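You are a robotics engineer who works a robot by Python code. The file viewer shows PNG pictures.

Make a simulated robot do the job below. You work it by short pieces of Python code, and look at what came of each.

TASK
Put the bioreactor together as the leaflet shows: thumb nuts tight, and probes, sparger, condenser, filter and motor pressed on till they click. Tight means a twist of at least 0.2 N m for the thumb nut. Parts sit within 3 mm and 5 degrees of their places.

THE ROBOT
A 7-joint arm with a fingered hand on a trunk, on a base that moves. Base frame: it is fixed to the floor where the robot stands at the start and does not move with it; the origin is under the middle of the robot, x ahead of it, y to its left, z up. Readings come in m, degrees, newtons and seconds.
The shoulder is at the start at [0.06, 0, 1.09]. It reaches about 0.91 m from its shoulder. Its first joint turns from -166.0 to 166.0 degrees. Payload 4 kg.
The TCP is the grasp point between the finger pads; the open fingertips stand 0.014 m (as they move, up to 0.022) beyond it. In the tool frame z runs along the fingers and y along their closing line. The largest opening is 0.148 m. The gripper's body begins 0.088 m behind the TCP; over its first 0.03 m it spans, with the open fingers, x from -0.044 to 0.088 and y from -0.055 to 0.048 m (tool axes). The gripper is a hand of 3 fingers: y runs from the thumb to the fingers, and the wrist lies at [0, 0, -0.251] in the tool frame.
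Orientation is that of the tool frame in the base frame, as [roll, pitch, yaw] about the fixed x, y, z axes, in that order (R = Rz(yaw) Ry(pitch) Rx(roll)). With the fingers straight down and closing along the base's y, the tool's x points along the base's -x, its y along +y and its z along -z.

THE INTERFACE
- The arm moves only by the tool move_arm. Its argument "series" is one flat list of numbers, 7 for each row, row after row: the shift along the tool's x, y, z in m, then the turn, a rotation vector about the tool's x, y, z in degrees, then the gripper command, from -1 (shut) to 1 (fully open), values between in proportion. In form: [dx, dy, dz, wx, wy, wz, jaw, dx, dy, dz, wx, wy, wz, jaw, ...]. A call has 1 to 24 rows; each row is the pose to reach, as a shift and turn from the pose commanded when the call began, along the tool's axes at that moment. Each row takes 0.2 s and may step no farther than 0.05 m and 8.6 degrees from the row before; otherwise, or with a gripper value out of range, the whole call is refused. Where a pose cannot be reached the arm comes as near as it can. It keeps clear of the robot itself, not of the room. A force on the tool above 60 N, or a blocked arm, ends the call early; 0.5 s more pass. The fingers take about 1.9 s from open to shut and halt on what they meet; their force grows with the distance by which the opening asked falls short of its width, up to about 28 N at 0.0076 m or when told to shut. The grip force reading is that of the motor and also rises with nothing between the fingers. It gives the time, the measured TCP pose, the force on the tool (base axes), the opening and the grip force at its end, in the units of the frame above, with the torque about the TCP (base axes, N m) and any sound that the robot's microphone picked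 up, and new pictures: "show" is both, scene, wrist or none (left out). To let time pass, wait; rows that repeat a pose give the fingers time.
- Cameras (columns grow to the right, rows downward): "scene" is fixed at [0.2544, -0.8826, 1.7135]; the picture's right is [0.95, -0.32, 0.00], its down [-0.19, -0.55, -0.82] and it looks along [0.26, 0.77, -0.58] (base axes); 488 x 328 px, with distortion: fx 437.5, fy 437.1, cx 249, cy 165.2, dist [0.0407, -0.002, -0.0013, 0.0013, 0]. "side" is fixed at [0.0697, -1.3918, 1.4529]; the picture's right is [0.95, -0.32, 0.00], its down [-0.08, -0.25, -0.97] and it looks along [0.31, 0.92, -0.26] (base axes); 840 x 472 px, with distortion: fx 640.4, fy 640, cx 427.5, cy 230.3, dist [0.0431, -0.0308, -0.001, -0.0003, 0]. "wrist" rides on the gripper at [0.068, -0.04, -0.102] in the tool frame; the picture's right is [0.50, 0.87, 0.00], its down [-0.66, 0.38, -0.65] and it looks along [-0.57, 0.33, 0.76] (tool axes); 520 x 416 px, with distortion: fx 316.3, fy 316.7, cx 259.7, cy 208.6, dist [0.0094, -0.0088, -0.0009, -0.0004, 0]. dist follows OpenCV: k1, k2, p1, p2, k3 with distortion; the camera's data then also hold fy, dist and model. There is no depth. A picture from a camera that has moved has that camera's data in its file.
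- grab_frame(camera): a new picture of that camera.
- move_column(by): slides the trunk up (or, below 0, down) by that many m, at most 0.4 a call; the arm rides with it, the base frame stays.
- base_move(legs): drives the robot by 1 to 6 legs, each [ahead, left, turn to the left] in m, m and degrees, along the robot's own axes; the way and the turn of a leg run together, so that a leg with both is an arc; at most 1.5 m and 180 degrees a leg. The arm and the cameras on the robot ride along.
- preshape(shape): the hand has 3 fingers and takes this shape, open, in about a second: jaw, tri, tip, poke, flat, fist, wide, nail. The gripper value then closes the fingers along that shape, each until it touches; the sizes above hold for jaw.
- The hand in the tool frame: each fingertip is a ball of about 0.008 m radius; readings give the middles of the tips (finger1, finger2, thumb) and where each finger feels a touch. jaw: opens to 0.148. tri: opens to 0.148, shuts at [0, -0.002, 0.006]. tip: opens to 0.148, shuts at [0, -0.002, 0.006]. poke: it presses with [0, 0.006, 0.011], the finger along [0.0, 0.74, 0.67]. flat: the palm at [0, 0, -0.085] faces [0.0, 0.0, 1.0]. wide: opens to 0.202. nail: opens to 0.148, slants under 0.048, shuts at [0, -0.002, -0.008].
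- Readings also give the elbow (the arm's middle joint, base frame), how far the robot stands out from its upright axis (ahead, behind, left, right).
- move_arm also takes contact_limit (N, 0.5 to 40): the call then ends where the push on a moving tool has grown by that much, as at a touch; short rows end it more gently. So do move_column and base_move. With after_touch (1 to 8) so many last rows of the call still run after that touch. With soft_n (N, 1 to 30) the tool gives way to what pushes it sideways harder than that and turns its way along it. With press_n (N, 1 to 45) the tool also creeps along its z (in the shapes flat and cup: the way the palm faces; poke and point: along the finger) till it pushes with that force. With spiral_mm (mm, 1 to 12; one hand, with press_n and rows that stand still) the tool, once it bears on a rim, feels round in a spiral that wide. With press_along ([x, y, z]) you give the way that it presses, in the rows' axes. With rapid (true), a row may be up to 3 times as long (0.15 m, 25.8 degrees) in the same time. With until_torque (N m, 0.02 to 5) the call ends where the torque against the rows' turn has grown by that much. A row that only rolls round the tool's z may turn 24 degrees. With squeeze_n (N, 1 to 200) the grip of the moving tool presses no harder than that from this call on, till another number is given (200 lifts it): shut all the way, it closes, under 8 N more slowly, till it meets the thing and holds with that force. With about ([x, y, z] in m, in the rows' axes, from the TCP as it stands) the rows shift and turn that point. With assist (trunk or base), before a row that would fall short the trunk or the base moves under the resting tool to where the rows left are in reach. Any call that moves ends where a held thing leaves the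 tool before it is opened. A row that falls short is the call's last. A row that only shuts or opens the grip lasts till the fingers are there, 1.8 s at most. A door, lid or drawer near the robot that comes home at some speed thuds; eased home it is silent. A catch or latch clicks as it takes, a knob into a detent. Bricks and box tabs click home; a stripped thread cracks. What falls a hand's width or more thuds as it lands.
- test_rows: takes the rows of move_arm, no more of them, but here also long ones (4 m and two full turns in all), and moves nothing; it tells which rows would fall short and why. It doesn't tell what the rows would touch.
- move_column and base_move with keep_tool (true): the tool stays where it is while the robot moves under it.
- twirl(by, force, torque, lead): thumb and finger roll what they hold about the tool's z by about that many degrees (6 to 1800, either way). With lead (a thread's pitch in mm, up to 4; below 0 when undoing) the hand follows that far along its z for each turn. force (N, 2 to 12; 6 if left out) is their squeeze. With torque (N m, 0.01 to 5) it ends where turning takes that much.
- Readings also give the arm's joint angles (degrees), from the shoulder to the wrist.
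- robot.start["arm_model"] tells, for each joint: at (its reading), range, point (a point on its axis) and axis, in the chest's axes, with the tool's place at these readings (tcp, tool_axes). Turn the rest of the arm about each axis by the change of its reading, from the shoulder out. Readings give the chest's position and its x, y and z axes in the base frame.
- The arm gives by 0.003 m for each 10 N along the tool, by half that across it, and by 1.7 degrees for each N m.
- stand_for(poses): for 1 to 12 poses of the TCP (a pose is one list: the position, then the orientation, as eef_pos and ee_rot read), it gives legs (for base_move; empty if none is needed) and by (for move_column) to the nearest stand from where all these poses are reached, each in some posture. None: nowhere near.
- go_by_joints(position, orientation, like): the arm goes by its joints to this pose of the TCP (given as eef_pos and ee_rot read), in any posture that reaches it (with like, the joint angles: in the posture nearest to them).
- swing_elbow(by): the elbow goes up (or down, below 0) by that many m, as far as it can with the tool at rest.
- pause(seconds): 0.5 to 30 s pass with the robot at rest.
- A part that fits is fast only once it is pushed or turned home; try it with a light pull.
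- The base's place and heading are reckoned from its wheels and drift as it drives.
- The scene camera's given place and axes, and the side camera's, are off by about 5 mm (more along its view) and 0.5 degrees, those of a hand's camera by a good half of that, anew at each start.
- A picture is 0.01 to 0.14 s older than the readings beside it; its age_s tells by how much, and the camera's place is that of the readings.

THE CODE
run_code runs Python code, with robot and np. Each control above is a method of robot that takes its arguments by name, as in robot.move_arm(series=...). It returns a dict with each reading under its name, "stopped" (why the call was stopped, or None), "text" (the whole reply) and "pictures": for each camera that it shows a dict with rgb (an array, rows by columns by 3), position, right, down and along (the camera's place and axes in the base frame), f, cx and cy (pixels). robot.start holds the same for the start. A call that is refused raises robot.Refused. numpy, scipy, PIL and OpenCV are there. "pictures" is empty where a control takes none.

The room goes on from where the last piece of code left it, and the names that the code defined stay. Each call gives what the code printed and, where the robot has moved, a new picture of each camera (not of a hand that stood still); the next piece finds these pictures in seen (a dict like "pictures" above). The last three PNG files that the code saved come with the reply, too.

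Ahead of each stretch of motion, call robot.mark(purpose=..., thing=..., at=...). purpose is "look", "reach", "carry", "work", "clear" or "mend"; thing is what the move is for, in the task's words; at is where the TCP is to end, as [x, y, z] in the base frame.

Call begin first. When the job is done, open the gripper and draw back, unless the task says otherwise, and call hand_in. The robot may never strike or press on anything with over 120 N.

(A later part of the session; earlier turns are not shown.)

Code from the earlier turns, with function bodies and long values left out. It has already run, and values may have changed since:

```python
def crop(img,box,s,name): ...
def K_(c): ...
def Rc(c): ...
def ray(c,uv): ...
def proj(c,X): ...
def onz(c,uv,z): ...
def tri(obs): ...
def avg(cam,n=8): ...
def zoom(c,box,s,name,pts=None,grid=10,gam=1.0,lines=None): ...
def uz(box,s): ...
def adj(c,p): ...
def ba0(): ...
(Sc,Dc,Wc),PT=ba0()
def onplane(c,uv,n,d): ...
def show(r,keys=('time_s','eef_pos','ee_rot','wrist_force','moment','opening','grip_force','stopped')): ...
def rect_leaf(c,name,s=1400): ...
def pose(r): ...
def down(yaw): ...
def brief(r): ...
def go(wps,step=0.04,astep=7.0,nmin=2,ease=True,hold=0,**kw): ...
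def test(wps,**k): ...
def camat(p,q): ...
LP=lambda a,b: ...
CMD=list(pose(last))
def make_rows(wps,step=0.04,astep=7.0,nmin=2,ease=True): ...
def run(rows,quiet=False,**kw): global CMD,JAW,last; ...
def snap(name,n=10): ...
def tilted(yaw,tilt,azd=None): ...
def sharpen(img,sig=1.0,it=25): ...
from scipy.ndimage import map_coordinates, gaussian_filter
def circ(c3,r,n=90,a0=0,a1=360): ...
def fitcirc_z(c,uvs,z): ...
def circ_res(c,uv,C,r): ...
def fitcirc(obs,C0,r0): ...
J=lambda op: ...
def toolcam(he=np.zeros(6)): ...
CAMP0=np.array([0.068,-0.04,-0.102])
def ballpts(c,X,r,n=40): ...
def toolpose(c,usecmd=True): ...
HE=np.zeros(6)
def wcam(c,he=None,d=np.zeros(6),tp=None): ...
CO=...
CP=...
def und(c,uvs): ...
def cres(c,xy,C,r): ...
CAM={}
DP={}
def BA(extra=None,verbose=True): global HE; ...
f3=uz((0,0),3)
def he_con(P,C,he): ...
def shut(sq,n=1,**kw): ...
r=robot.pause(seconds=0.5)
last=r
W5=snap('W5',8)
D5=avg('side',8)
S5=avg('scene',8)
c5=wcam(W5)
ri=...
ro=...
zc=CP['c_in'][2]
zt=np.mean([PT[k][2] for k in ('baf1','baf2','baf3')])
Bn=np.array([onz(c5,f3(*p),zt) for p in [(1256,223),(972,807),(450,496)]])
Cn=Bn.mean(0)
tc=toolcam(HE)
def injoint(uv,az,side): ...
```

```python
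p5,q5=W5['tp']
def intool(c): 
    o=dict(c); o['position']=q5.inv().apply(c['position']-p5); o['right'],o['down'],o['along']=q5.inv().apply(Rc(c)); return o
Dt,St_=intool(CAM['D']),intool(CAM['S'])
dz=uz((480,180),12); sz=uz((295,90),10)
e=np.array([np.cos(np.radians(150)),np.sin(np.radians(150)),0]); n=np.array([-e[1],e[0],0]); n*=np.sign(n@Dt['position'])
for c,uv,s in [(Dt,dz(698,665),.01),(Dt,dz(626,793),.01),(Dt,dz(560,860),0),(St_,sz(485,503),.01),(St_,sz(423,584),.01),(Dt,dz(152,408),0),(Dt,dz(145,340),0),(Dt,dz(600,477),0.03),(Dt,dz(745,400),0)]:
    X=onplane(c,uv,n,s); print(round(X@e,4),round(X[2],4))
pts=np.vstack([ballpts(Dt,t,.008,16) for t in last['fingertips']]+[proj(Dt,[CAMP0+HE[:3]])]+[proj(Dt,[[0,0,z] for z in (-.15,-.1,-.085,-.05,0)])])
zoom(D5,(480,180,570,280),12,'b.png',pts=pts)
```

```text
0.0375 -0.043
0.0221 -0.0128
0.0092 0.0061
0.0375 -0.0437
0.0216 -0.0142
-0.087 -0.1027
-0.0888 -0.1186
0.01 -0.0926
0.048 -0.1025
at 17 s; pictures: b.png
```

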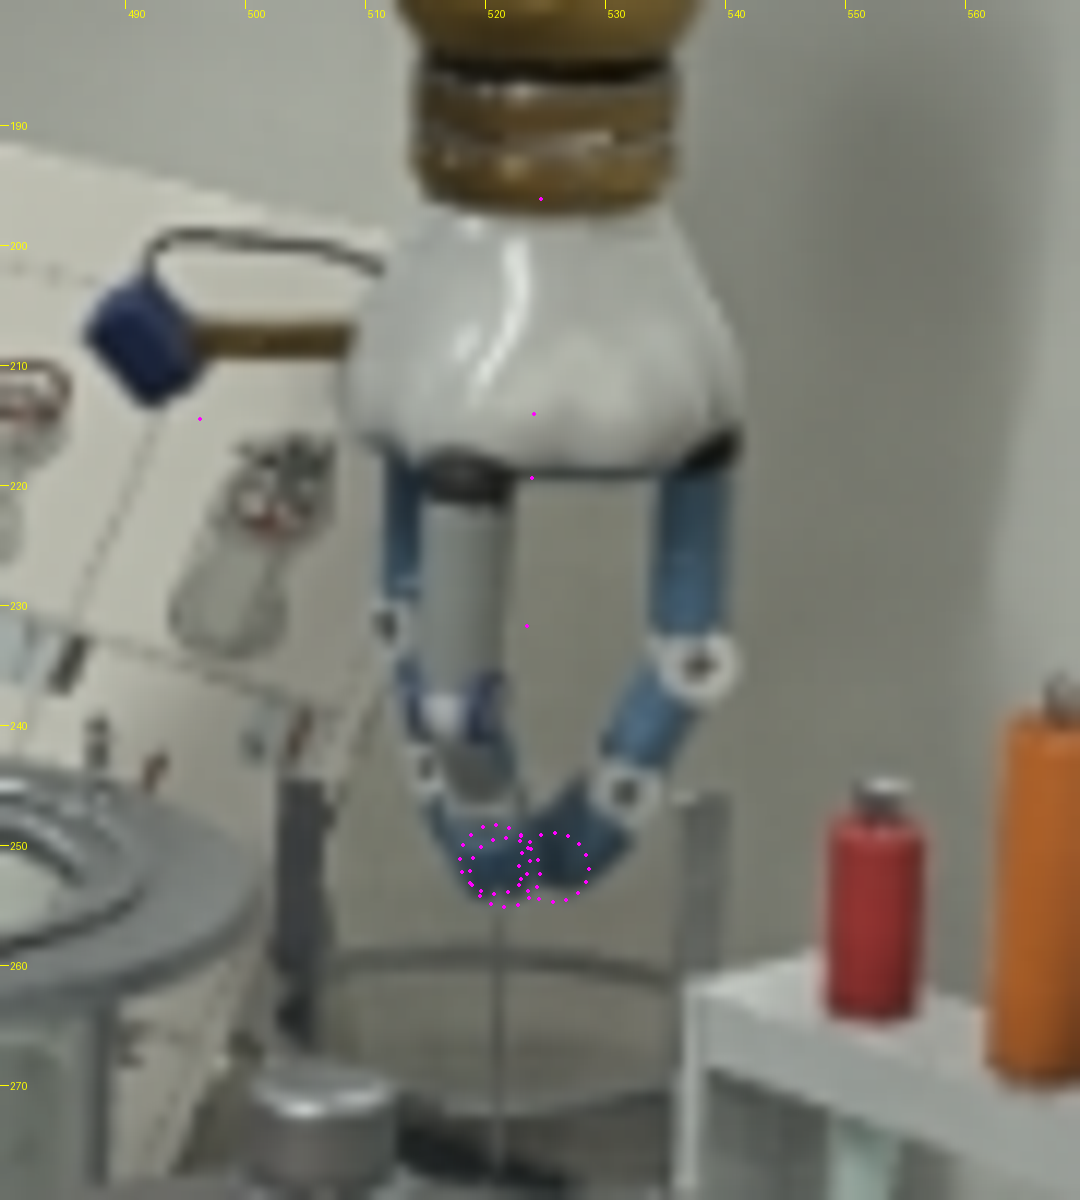

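```python
robot.mark(purpose='mend',thing='baffle cage',at=[.8598,.1486,.851])
go([([.859,.1465,.925],down(123),-1),([.8598,.1486,.885],down(120),-1)],step=.02,astep=5)
r=go([([.8598,.1486,.8505],down(120),-1)],step=.005,ease=False,contact_limit=3)
W6=snap('W6',6); D6=avg('side',6); S6=avg('scene',6)
zoom(W6,(0,0,520,416),2,'a.png',grid=20); zoom(S6,(290,120,365,205),10,'c.png')
```

```text
time_s: 18.5 | eef_pos: [0.8604, 0.1469, 0.8852] | ee_rot: [179.9, 0.1, 120.0] | wrist_force: [0.0, -0.1, -0.3] | moment: [0.0, -0.04, -0.01] | opening: 0.0002 | grip_force: 9.9 | joint angles: [4.6, 52.8, 8.9, 78.6, -9.4, 49.3, -6.2] | joints allow a turn about the tool's z of: [220.0, -190.0]
   meas-cmd mm [ 0.6 -1.7  0.2] deg [-0.04 -0.14  0.  ]
time_s: 20.4 | eef_pos: [0.8613, 0.1475, 0.8495] | ee_rot: [179.8, 0.2, 120.0] | wrist_force: [0.0, 0.5, -0.6] | moment: [0.02, 0.01, 0.02] | opening: 0.0002 | grip_force: 9.5 | joint angles: [4.2, 56.6, 8.3, 78.3, -9.8, 45.8, -5.9] | joints allow a turn about the tool's z of: [220.0, -190.0]
   meas-cmd mm [ 1.5 -1.1 -1. ] deg [-0.07 -0.27  0.  ]
at 20 s; pictures: scene, wrist, side, a.png, c.png
```

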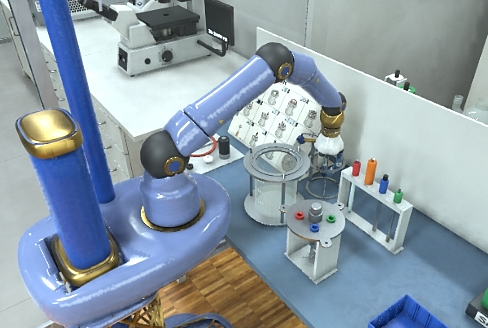

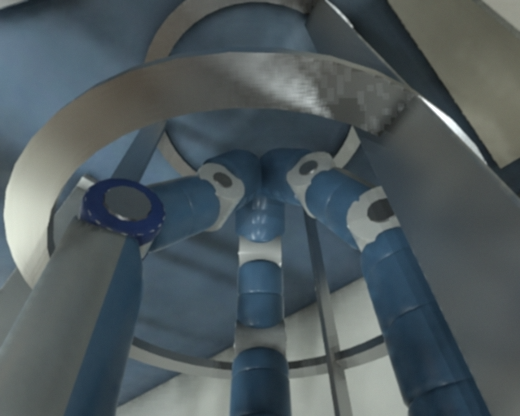

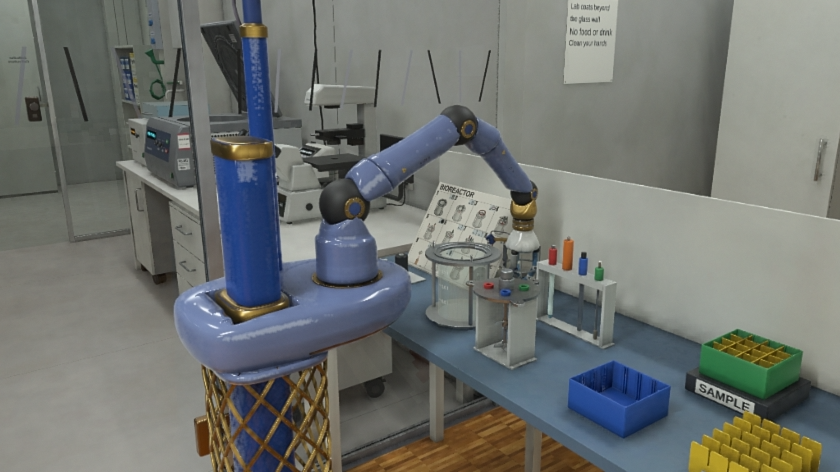

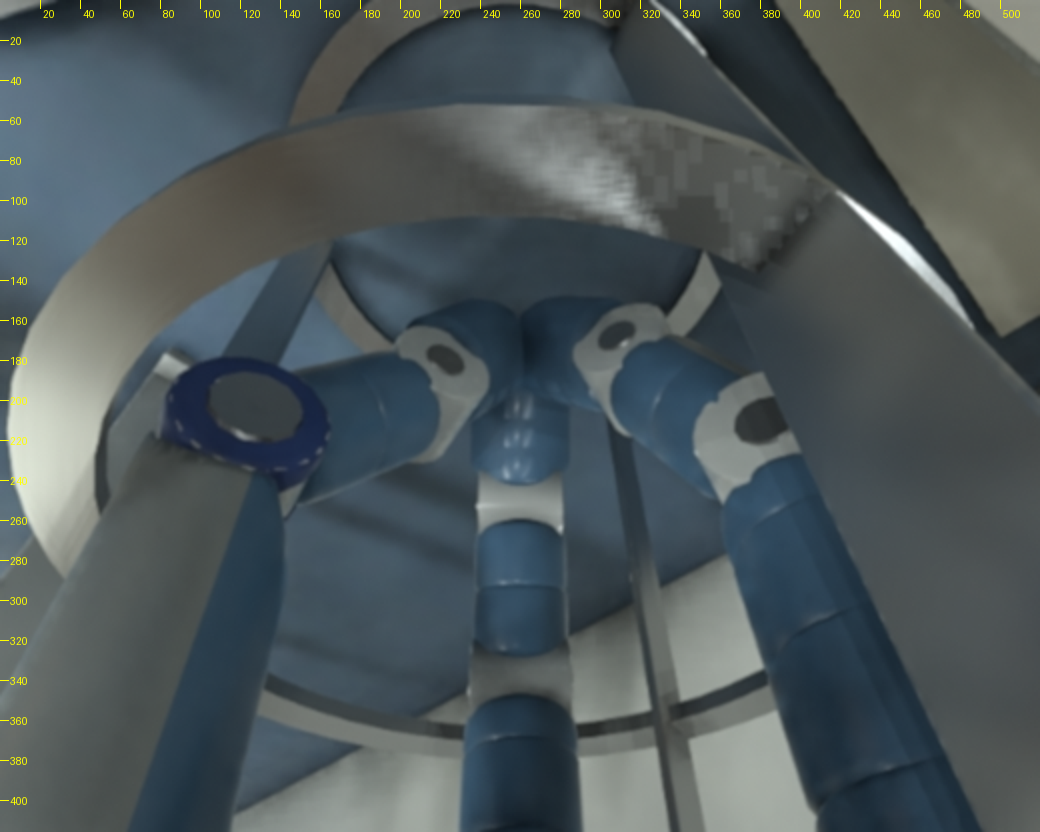

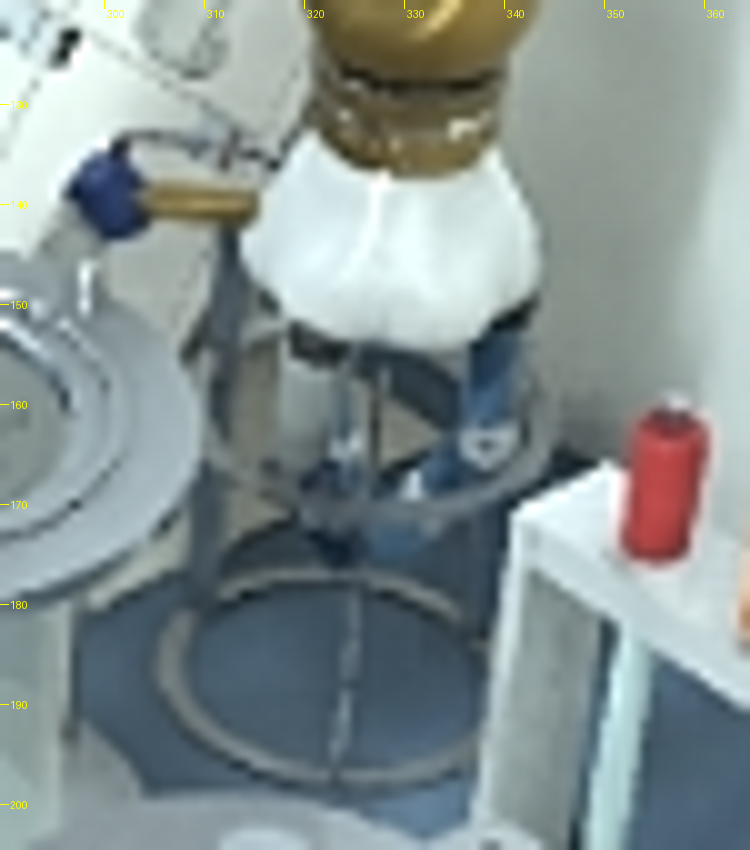

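```python
f2=uz((0,0),2)
CO['c2_in']=[('W5',ri),('W6',[f2(*p) for p in [(97,470),(110,395),(160,325),(250,267),(380,227),(500,215),(620,226),(720,252),(300,702),(380,727),(450,738),(600,736),(720,706)]])]
CO['c2_out']=[('W5',ro),('W6',[f2(*p) for p in [(8,430),(20,510),(55,570),(25,340),(90,240),(200,170),(330,125),(300,716),(380,743),(450,755),(600,753),(720,726)]])]
CP['c2_in']=np.array([.8576,.1476,.8976,.052]); CP['c2_out']=np.array([.8576,.1476,.8976,.061])
def he_con2(P,C,he):
    return np.r_[he_con(P,C,he),(C['c2_in'][2:]-C['c_in'][2:])/.0003,(C['c2_out'][2:]-C['c_out'][2:])/.0003]
sp,sc=BA(he_con2)
for k in CP: print(k,CP[k],(sc[k]*1e3).round(1))
p,q=W6['tp']; print(q.inv().apply(CP['c2_in'][:3]-p-DP['W6'][:3]))
pts=np.vstack([proj(CAM['W6'],circ(CP[k][:3],CP[k][3],120)) for k in ('c2_in','c2_out')])
zoom(W6,(0,0,520,416),2,'a.png',grid=20,pts=pts);
```

```text
rms 0.74 HE mm [-2.4  1.4  1.9] +- [0.9 0.9 2.7] deg [ 0.14 -0.04 -0.23]
D [-6.   0.4  5.5] [ 0.15  0.32 -0.1 ]
S [-5.1  2.9  4.7] [-0.14  0.43  0.1 ]
W0 [-2.5 -2.5 -0.4] [0.06 0.12 0.  ]
W1 [ 0.1  0.  -0. ] [-0.08 -0.02  0.05]
W3 [-0.4  0.3 -0.1] [0.05 0.08 0.01]
W4 [ 0.4 -0.4  0.3] [ 0.04 -0.07  0.02]
W5 [ 0.   0.1 -0.3] [-0.08  0.05 -0.  ]
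W6 [-0.  -0.1  0.1] [-0.07 -0.11  0.  ]
v_in [0.6657 0.1124 0.9648 0.0617] [1.3 0.8 3.  0.3]
v_mid [0.6688 0.1142 0.9624 0.0739] [1.3 0.8 3.1 0.4]
v_out [0.6674 0.1134 0.9641 0.1007] [1.3 0.8 3.  0.4]
c_out [0.8563 0.1345 0.8983 0.0608] [1.1 0.5 2.9 0.2]
c_in [0.8561 0.1346 0.8984 0.0519] [1.1 0.5 2.9 0.2]
oring [0.5126 0.5301 0.8018 0.07  ] [2.2 3.5 4.5 0.6]
c2_in [0.8572 0.1477 0.8985 0.0521] [1.2 0.6 2.9 0.3]
c2_out [0.8575 0.1474 0.8983 0.0608] [1.2 0.6 2.8 0.3]
[ 0.001  -0.0032 -0.0489]
at 20 s; pictures: a.png
```

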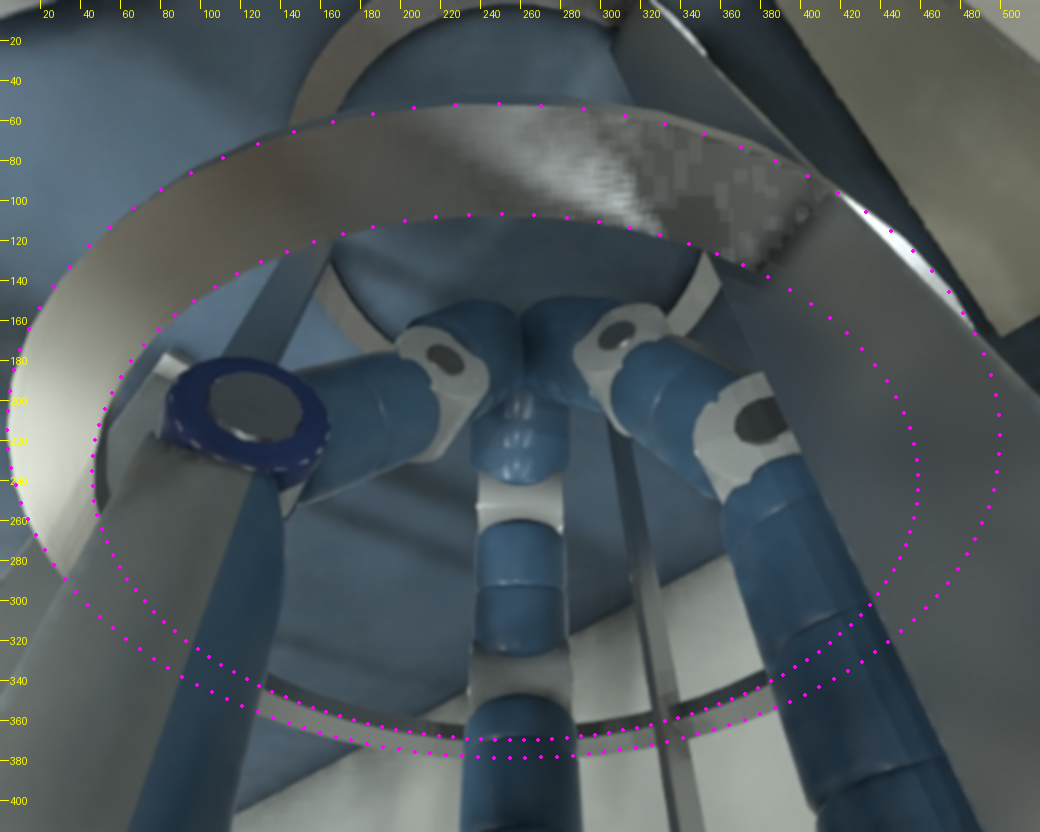

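```python
robot.mark(purpose='reach',thing='baffle cage',at=[.8598,.1486,.8505])
r=run([[0,0,0,0,0,0,J(o)] for o in (.008,.014,.02,.025,.025,.025)]); print(r['fingertips'])
W7=snap('W7',4); zoom(W7,(0,0,520,416),2,'a.png',grid=20,pts=pts);
```

```text
time_s: 32.6 | eef_pos: [0.8613, 0.1476, 0.8492] | ee_rot: [179.8, 0.2, 120.0] | wrist_force: [-0.1, -0.1, -0.9] | mean force: [-0.16, -0.02, -0.78] | moment: [-0.04, -0.01, 0.02] | opening: 0.0124 | grip_force: 0.0 | touch: [[0.0451, 0.0257, -0.0413], [-0.0437, 0.0272, -0.0409], [0.0013, -0.054, -0.0403]] | joint angles: [4.2, 56.6, 8.2, 78.3, -9.9, 45.7, -5.8] | joints allow a turn about the tool's z of: [220.0, -190.0]
   meas-cmd mm [ 1.5 -1.  -1.3] deg [-0.07 -0.27  0.  ]
[[0.0055, 0.0041, 0.0024], [-0.0061, 0.0035, 0.0018], [0.0005, -0.0075, 0.0022]]
at 35 s; pictures: scene, wrist, side, a.png
```

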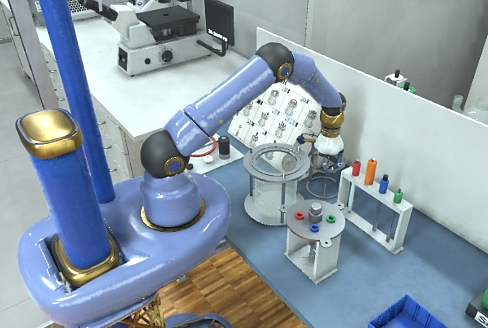

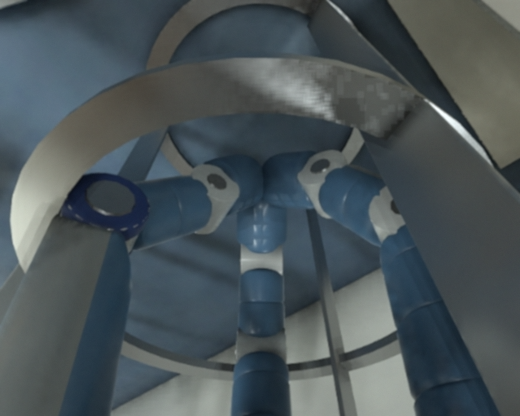

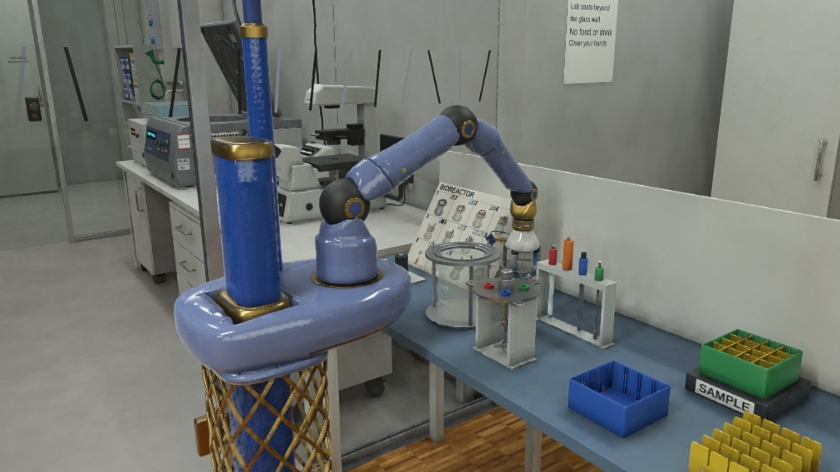

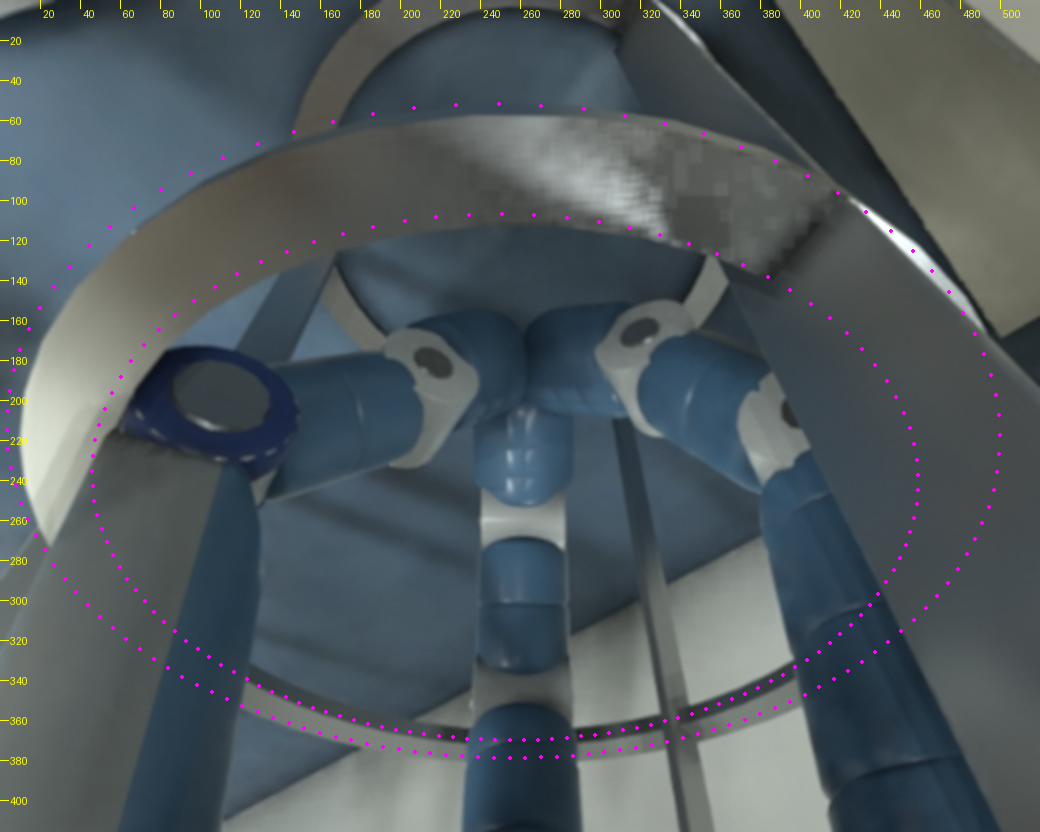

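```python
robot.mark(purpose='carry',thing='baffle cage',at=[.669,.115,.865])
p=CMD[0].copy()
r=go([(p+[0,0,.02],None,None)],step=.008)
W8=snap('W8',4); zoom(W8,(0,0,520,416),2,'a.png',grid=20,pts=pts);
```

```text
time_s: 37.4 | eef_pos: [0.8598, 0.1477, 0.8693] | ee_rot: [179.8, 0.2, 120.0] | wrist_force: [-0.2, 0.1, -1.6] | moment: [0.01, 0.04, 0.0] | opening: 0.0124 | grip_force: 0.1 | touch: [[0.0451, 0.0255, -0.0405], [-0.0441, 0.0268, -0.0412], [0.001, -0.0528, -0.0408]] | joint angles: [4.4, 54.3, 8.5, 78.9, -9.6, 47.4, -6.0] | joints allow a turn about the tool's z of: [220.0, -190.0]
   meas-cmd mm [ 0.  -0.9 -1.2] deg [-0.07 -0.27  0.  ]
at 40 s; pictures: scene, wrist, side, a.png
```

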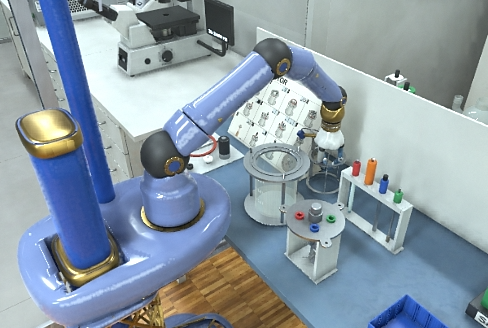

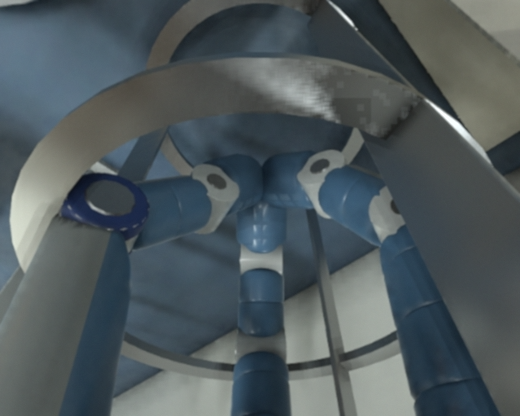

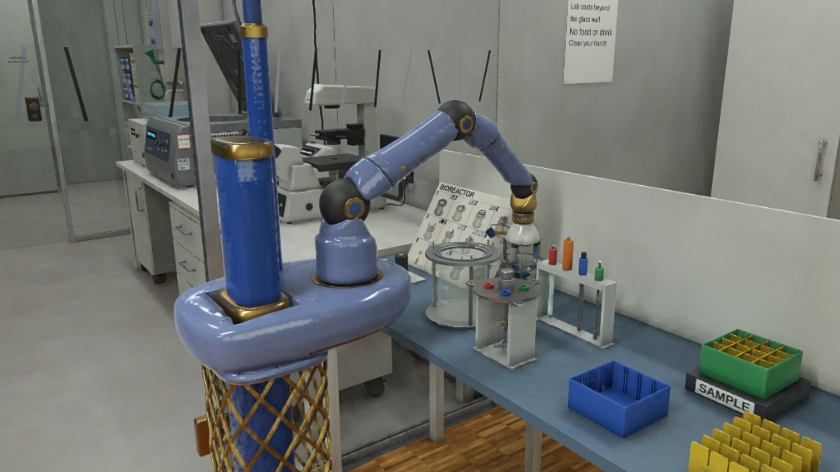

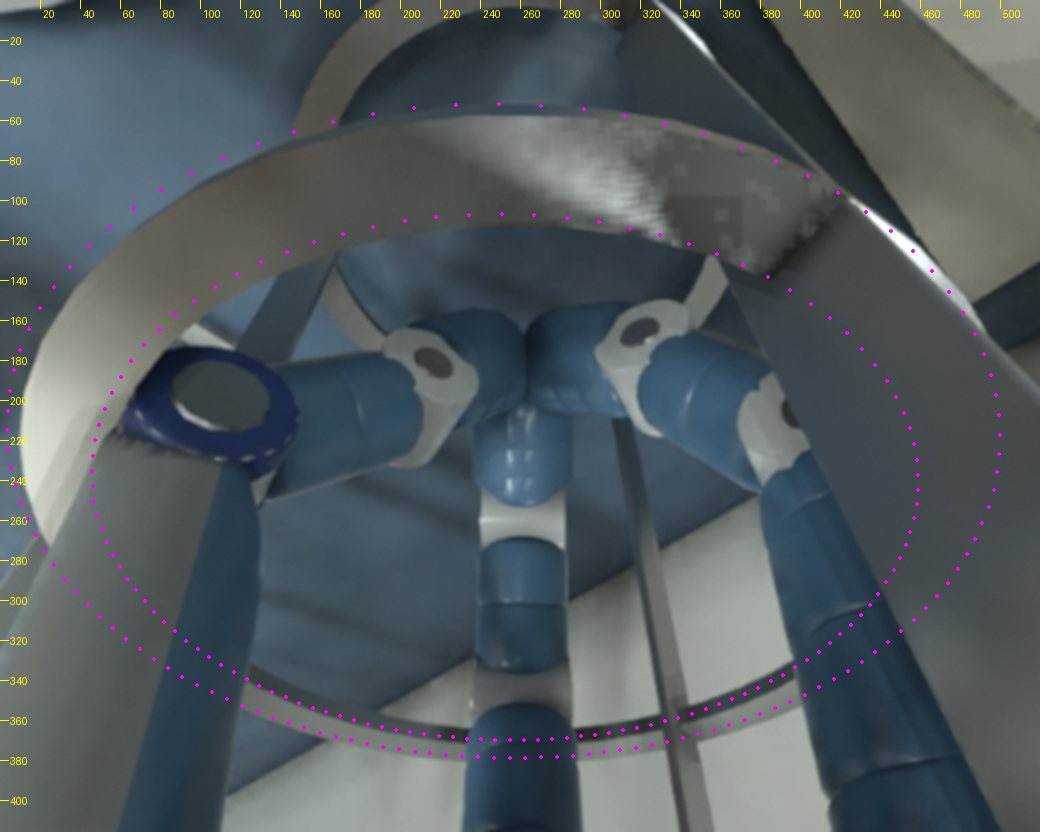

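```python
p=CMD[0].copy()
r=go([([.858,.147,1.03],down(122),None),([.82,.14,1.078],down(126),None),([.70,.119,1.078],down(133.5),None),([.667,.1135,1.06],down(134.6),None),([.667,.1135,1.040],down(134.6),None)],step=.03)
W9=snap('W9',8); zoom(W9,(0,0,520,416),3,'a.png',grid=20);
D9=avg('side',6); S9=avg('scene',6); zoom(D9,(415,170,515,270),9,'b.png'); zoom(S9,(235,90,325,190),9,'c.png')
```

```text
time_s: 45.5 | eef_pos: [0.6677, 0.1124, 1.039] | ee_rot: [179.8, 0.0, 134.6] | wrist_force: [0.7, -0.1, -1.3] | moment: [0.01, 0.03, -0.03] | opening: 0.0125 | grip_force: 0.1 | touch: [[0.0446, 0.0259, -0.0411], [-0.0436, 0.0268, -0.0411], [0.0014, -0.0523, -0.0426]] | joint angles: [9.0, 10.0, 15.0, 120.7, -3.3, 49.7, -19.8] | joints allow a turn about the tool's z of: [200.0, -160.0]
   meas-cmd mm [ 0.7 -1.1 -1. ] deg [ 0.14 -0.14  0.  ]
at 58 s; pictures: scene, wrist, side, a.png, b.png, c.png
```

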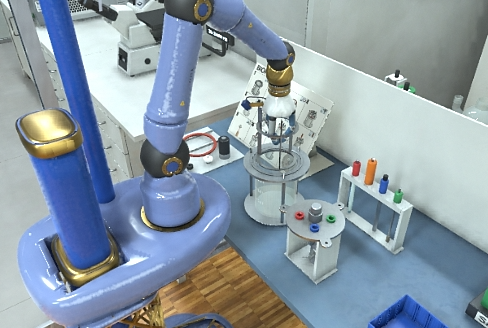

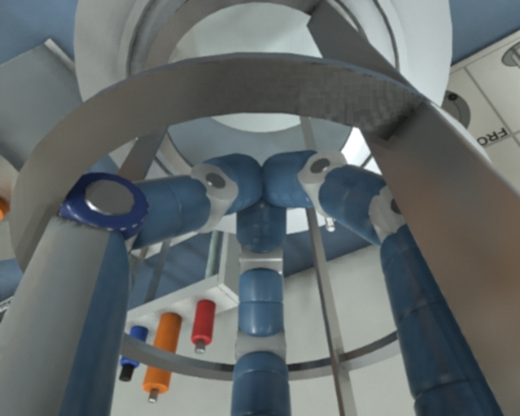

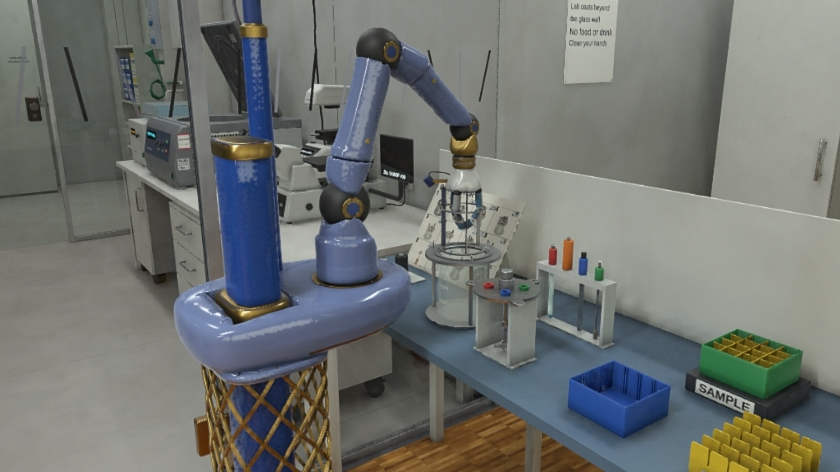

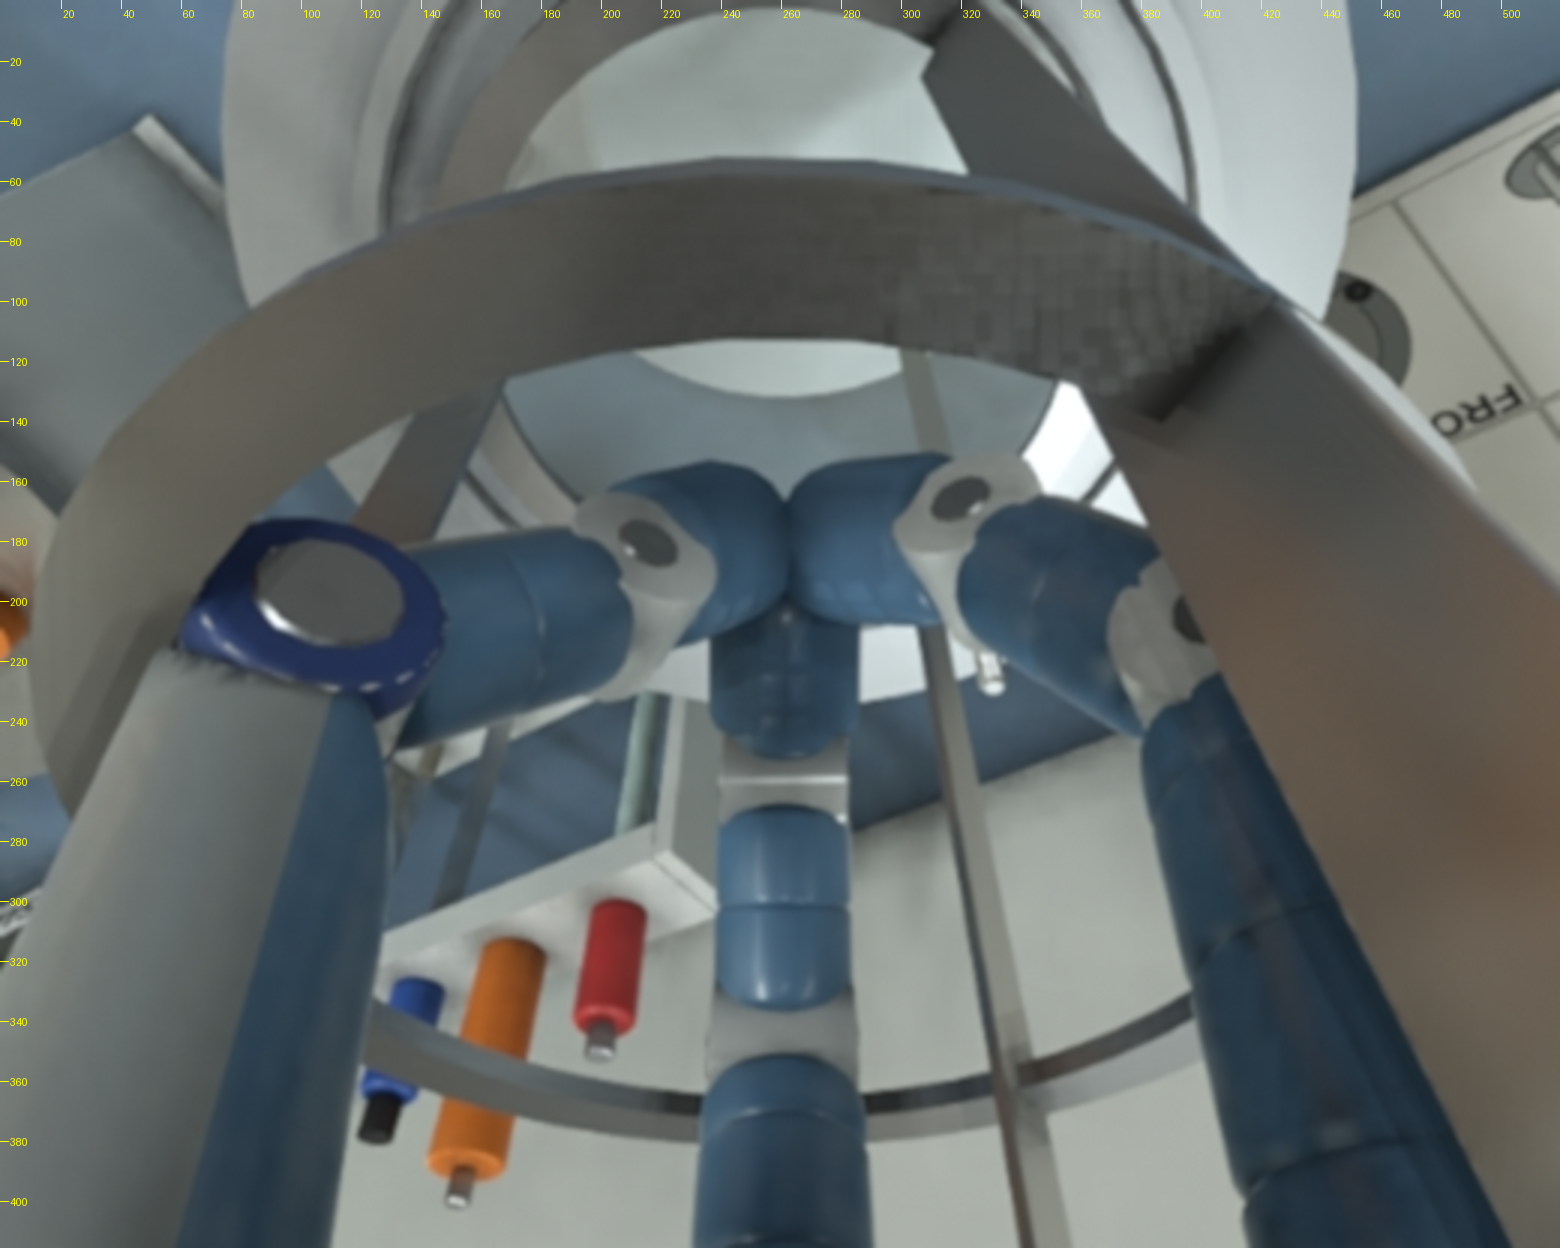

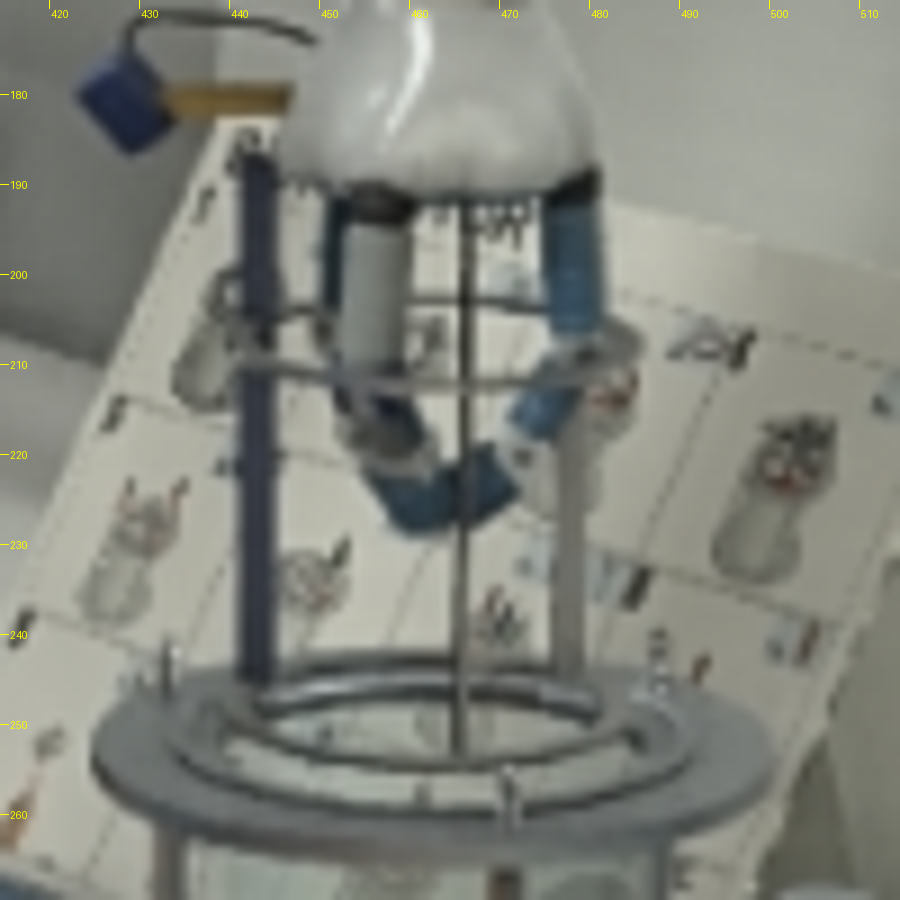

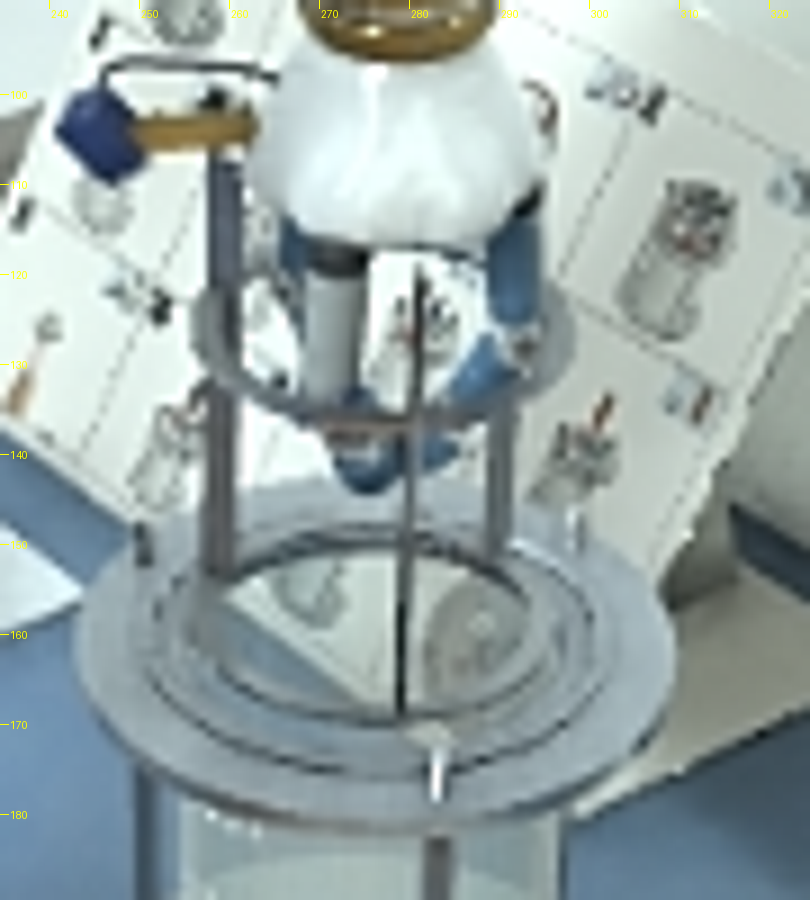

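```python
def edges(c,C,r,a0=0,a1=360,n=72,w=4,sign=0,thr=4,mask=None,chan=None):
    """subpixel edge points near the projected circle; sign>0: brighter outside"""
    img=c['rgb'].astype(float); g=gaussian_filter(img.mean(2) if chan is None else img@np.array(chan,float),.5)
    A=proj(c,circ(C,r,n,a0,a1)); Bq=proj(c,circ(C,r+1e-4,n,a0,a1)); T=proj(c,circ(C,r,n,a0+.1,a1+.1))-A
    N=np.c_[T[:,1],-T[:,0]]; N/=np.linalg.norm(N,axis=1)[:,None]; N*=np.sign(((Bq-A)*N).sum(1))[:,None]
    s=np.arange(-w,w+.01,.25); out=[]
    for a,nn in zip(A,N):
        P=a+s[:,None]*nn
        if P.min()<1 or P[:,0].max()>g.shape[1]-2 or P[:,1].max()>g.shape[0]-2: continue
        if mask is not None and not mask(a): continue
        v=map_coordinates(g,P[:,::-1].T,order=3); d=np.gradient(v,.25); d=np.abs(d) if sign==0 else d*sign
        i=np.argmax(d)
        if d[i]<thr or i in (0,len(d)-1): continue
        o=.5*(d[i-1]-d[i+1])/(d[i-1]-2*d[i]+d[i+1]); out.append(a+(s[i]+.25*o)*nn)
    return np.array(out)
zoom(W9,(60,0,270,250),6,'a.png'); zoom(W9,(260,0,470,250),6,'b.png');
```

```text
at 58 s; pictures: a.png, b.png
```

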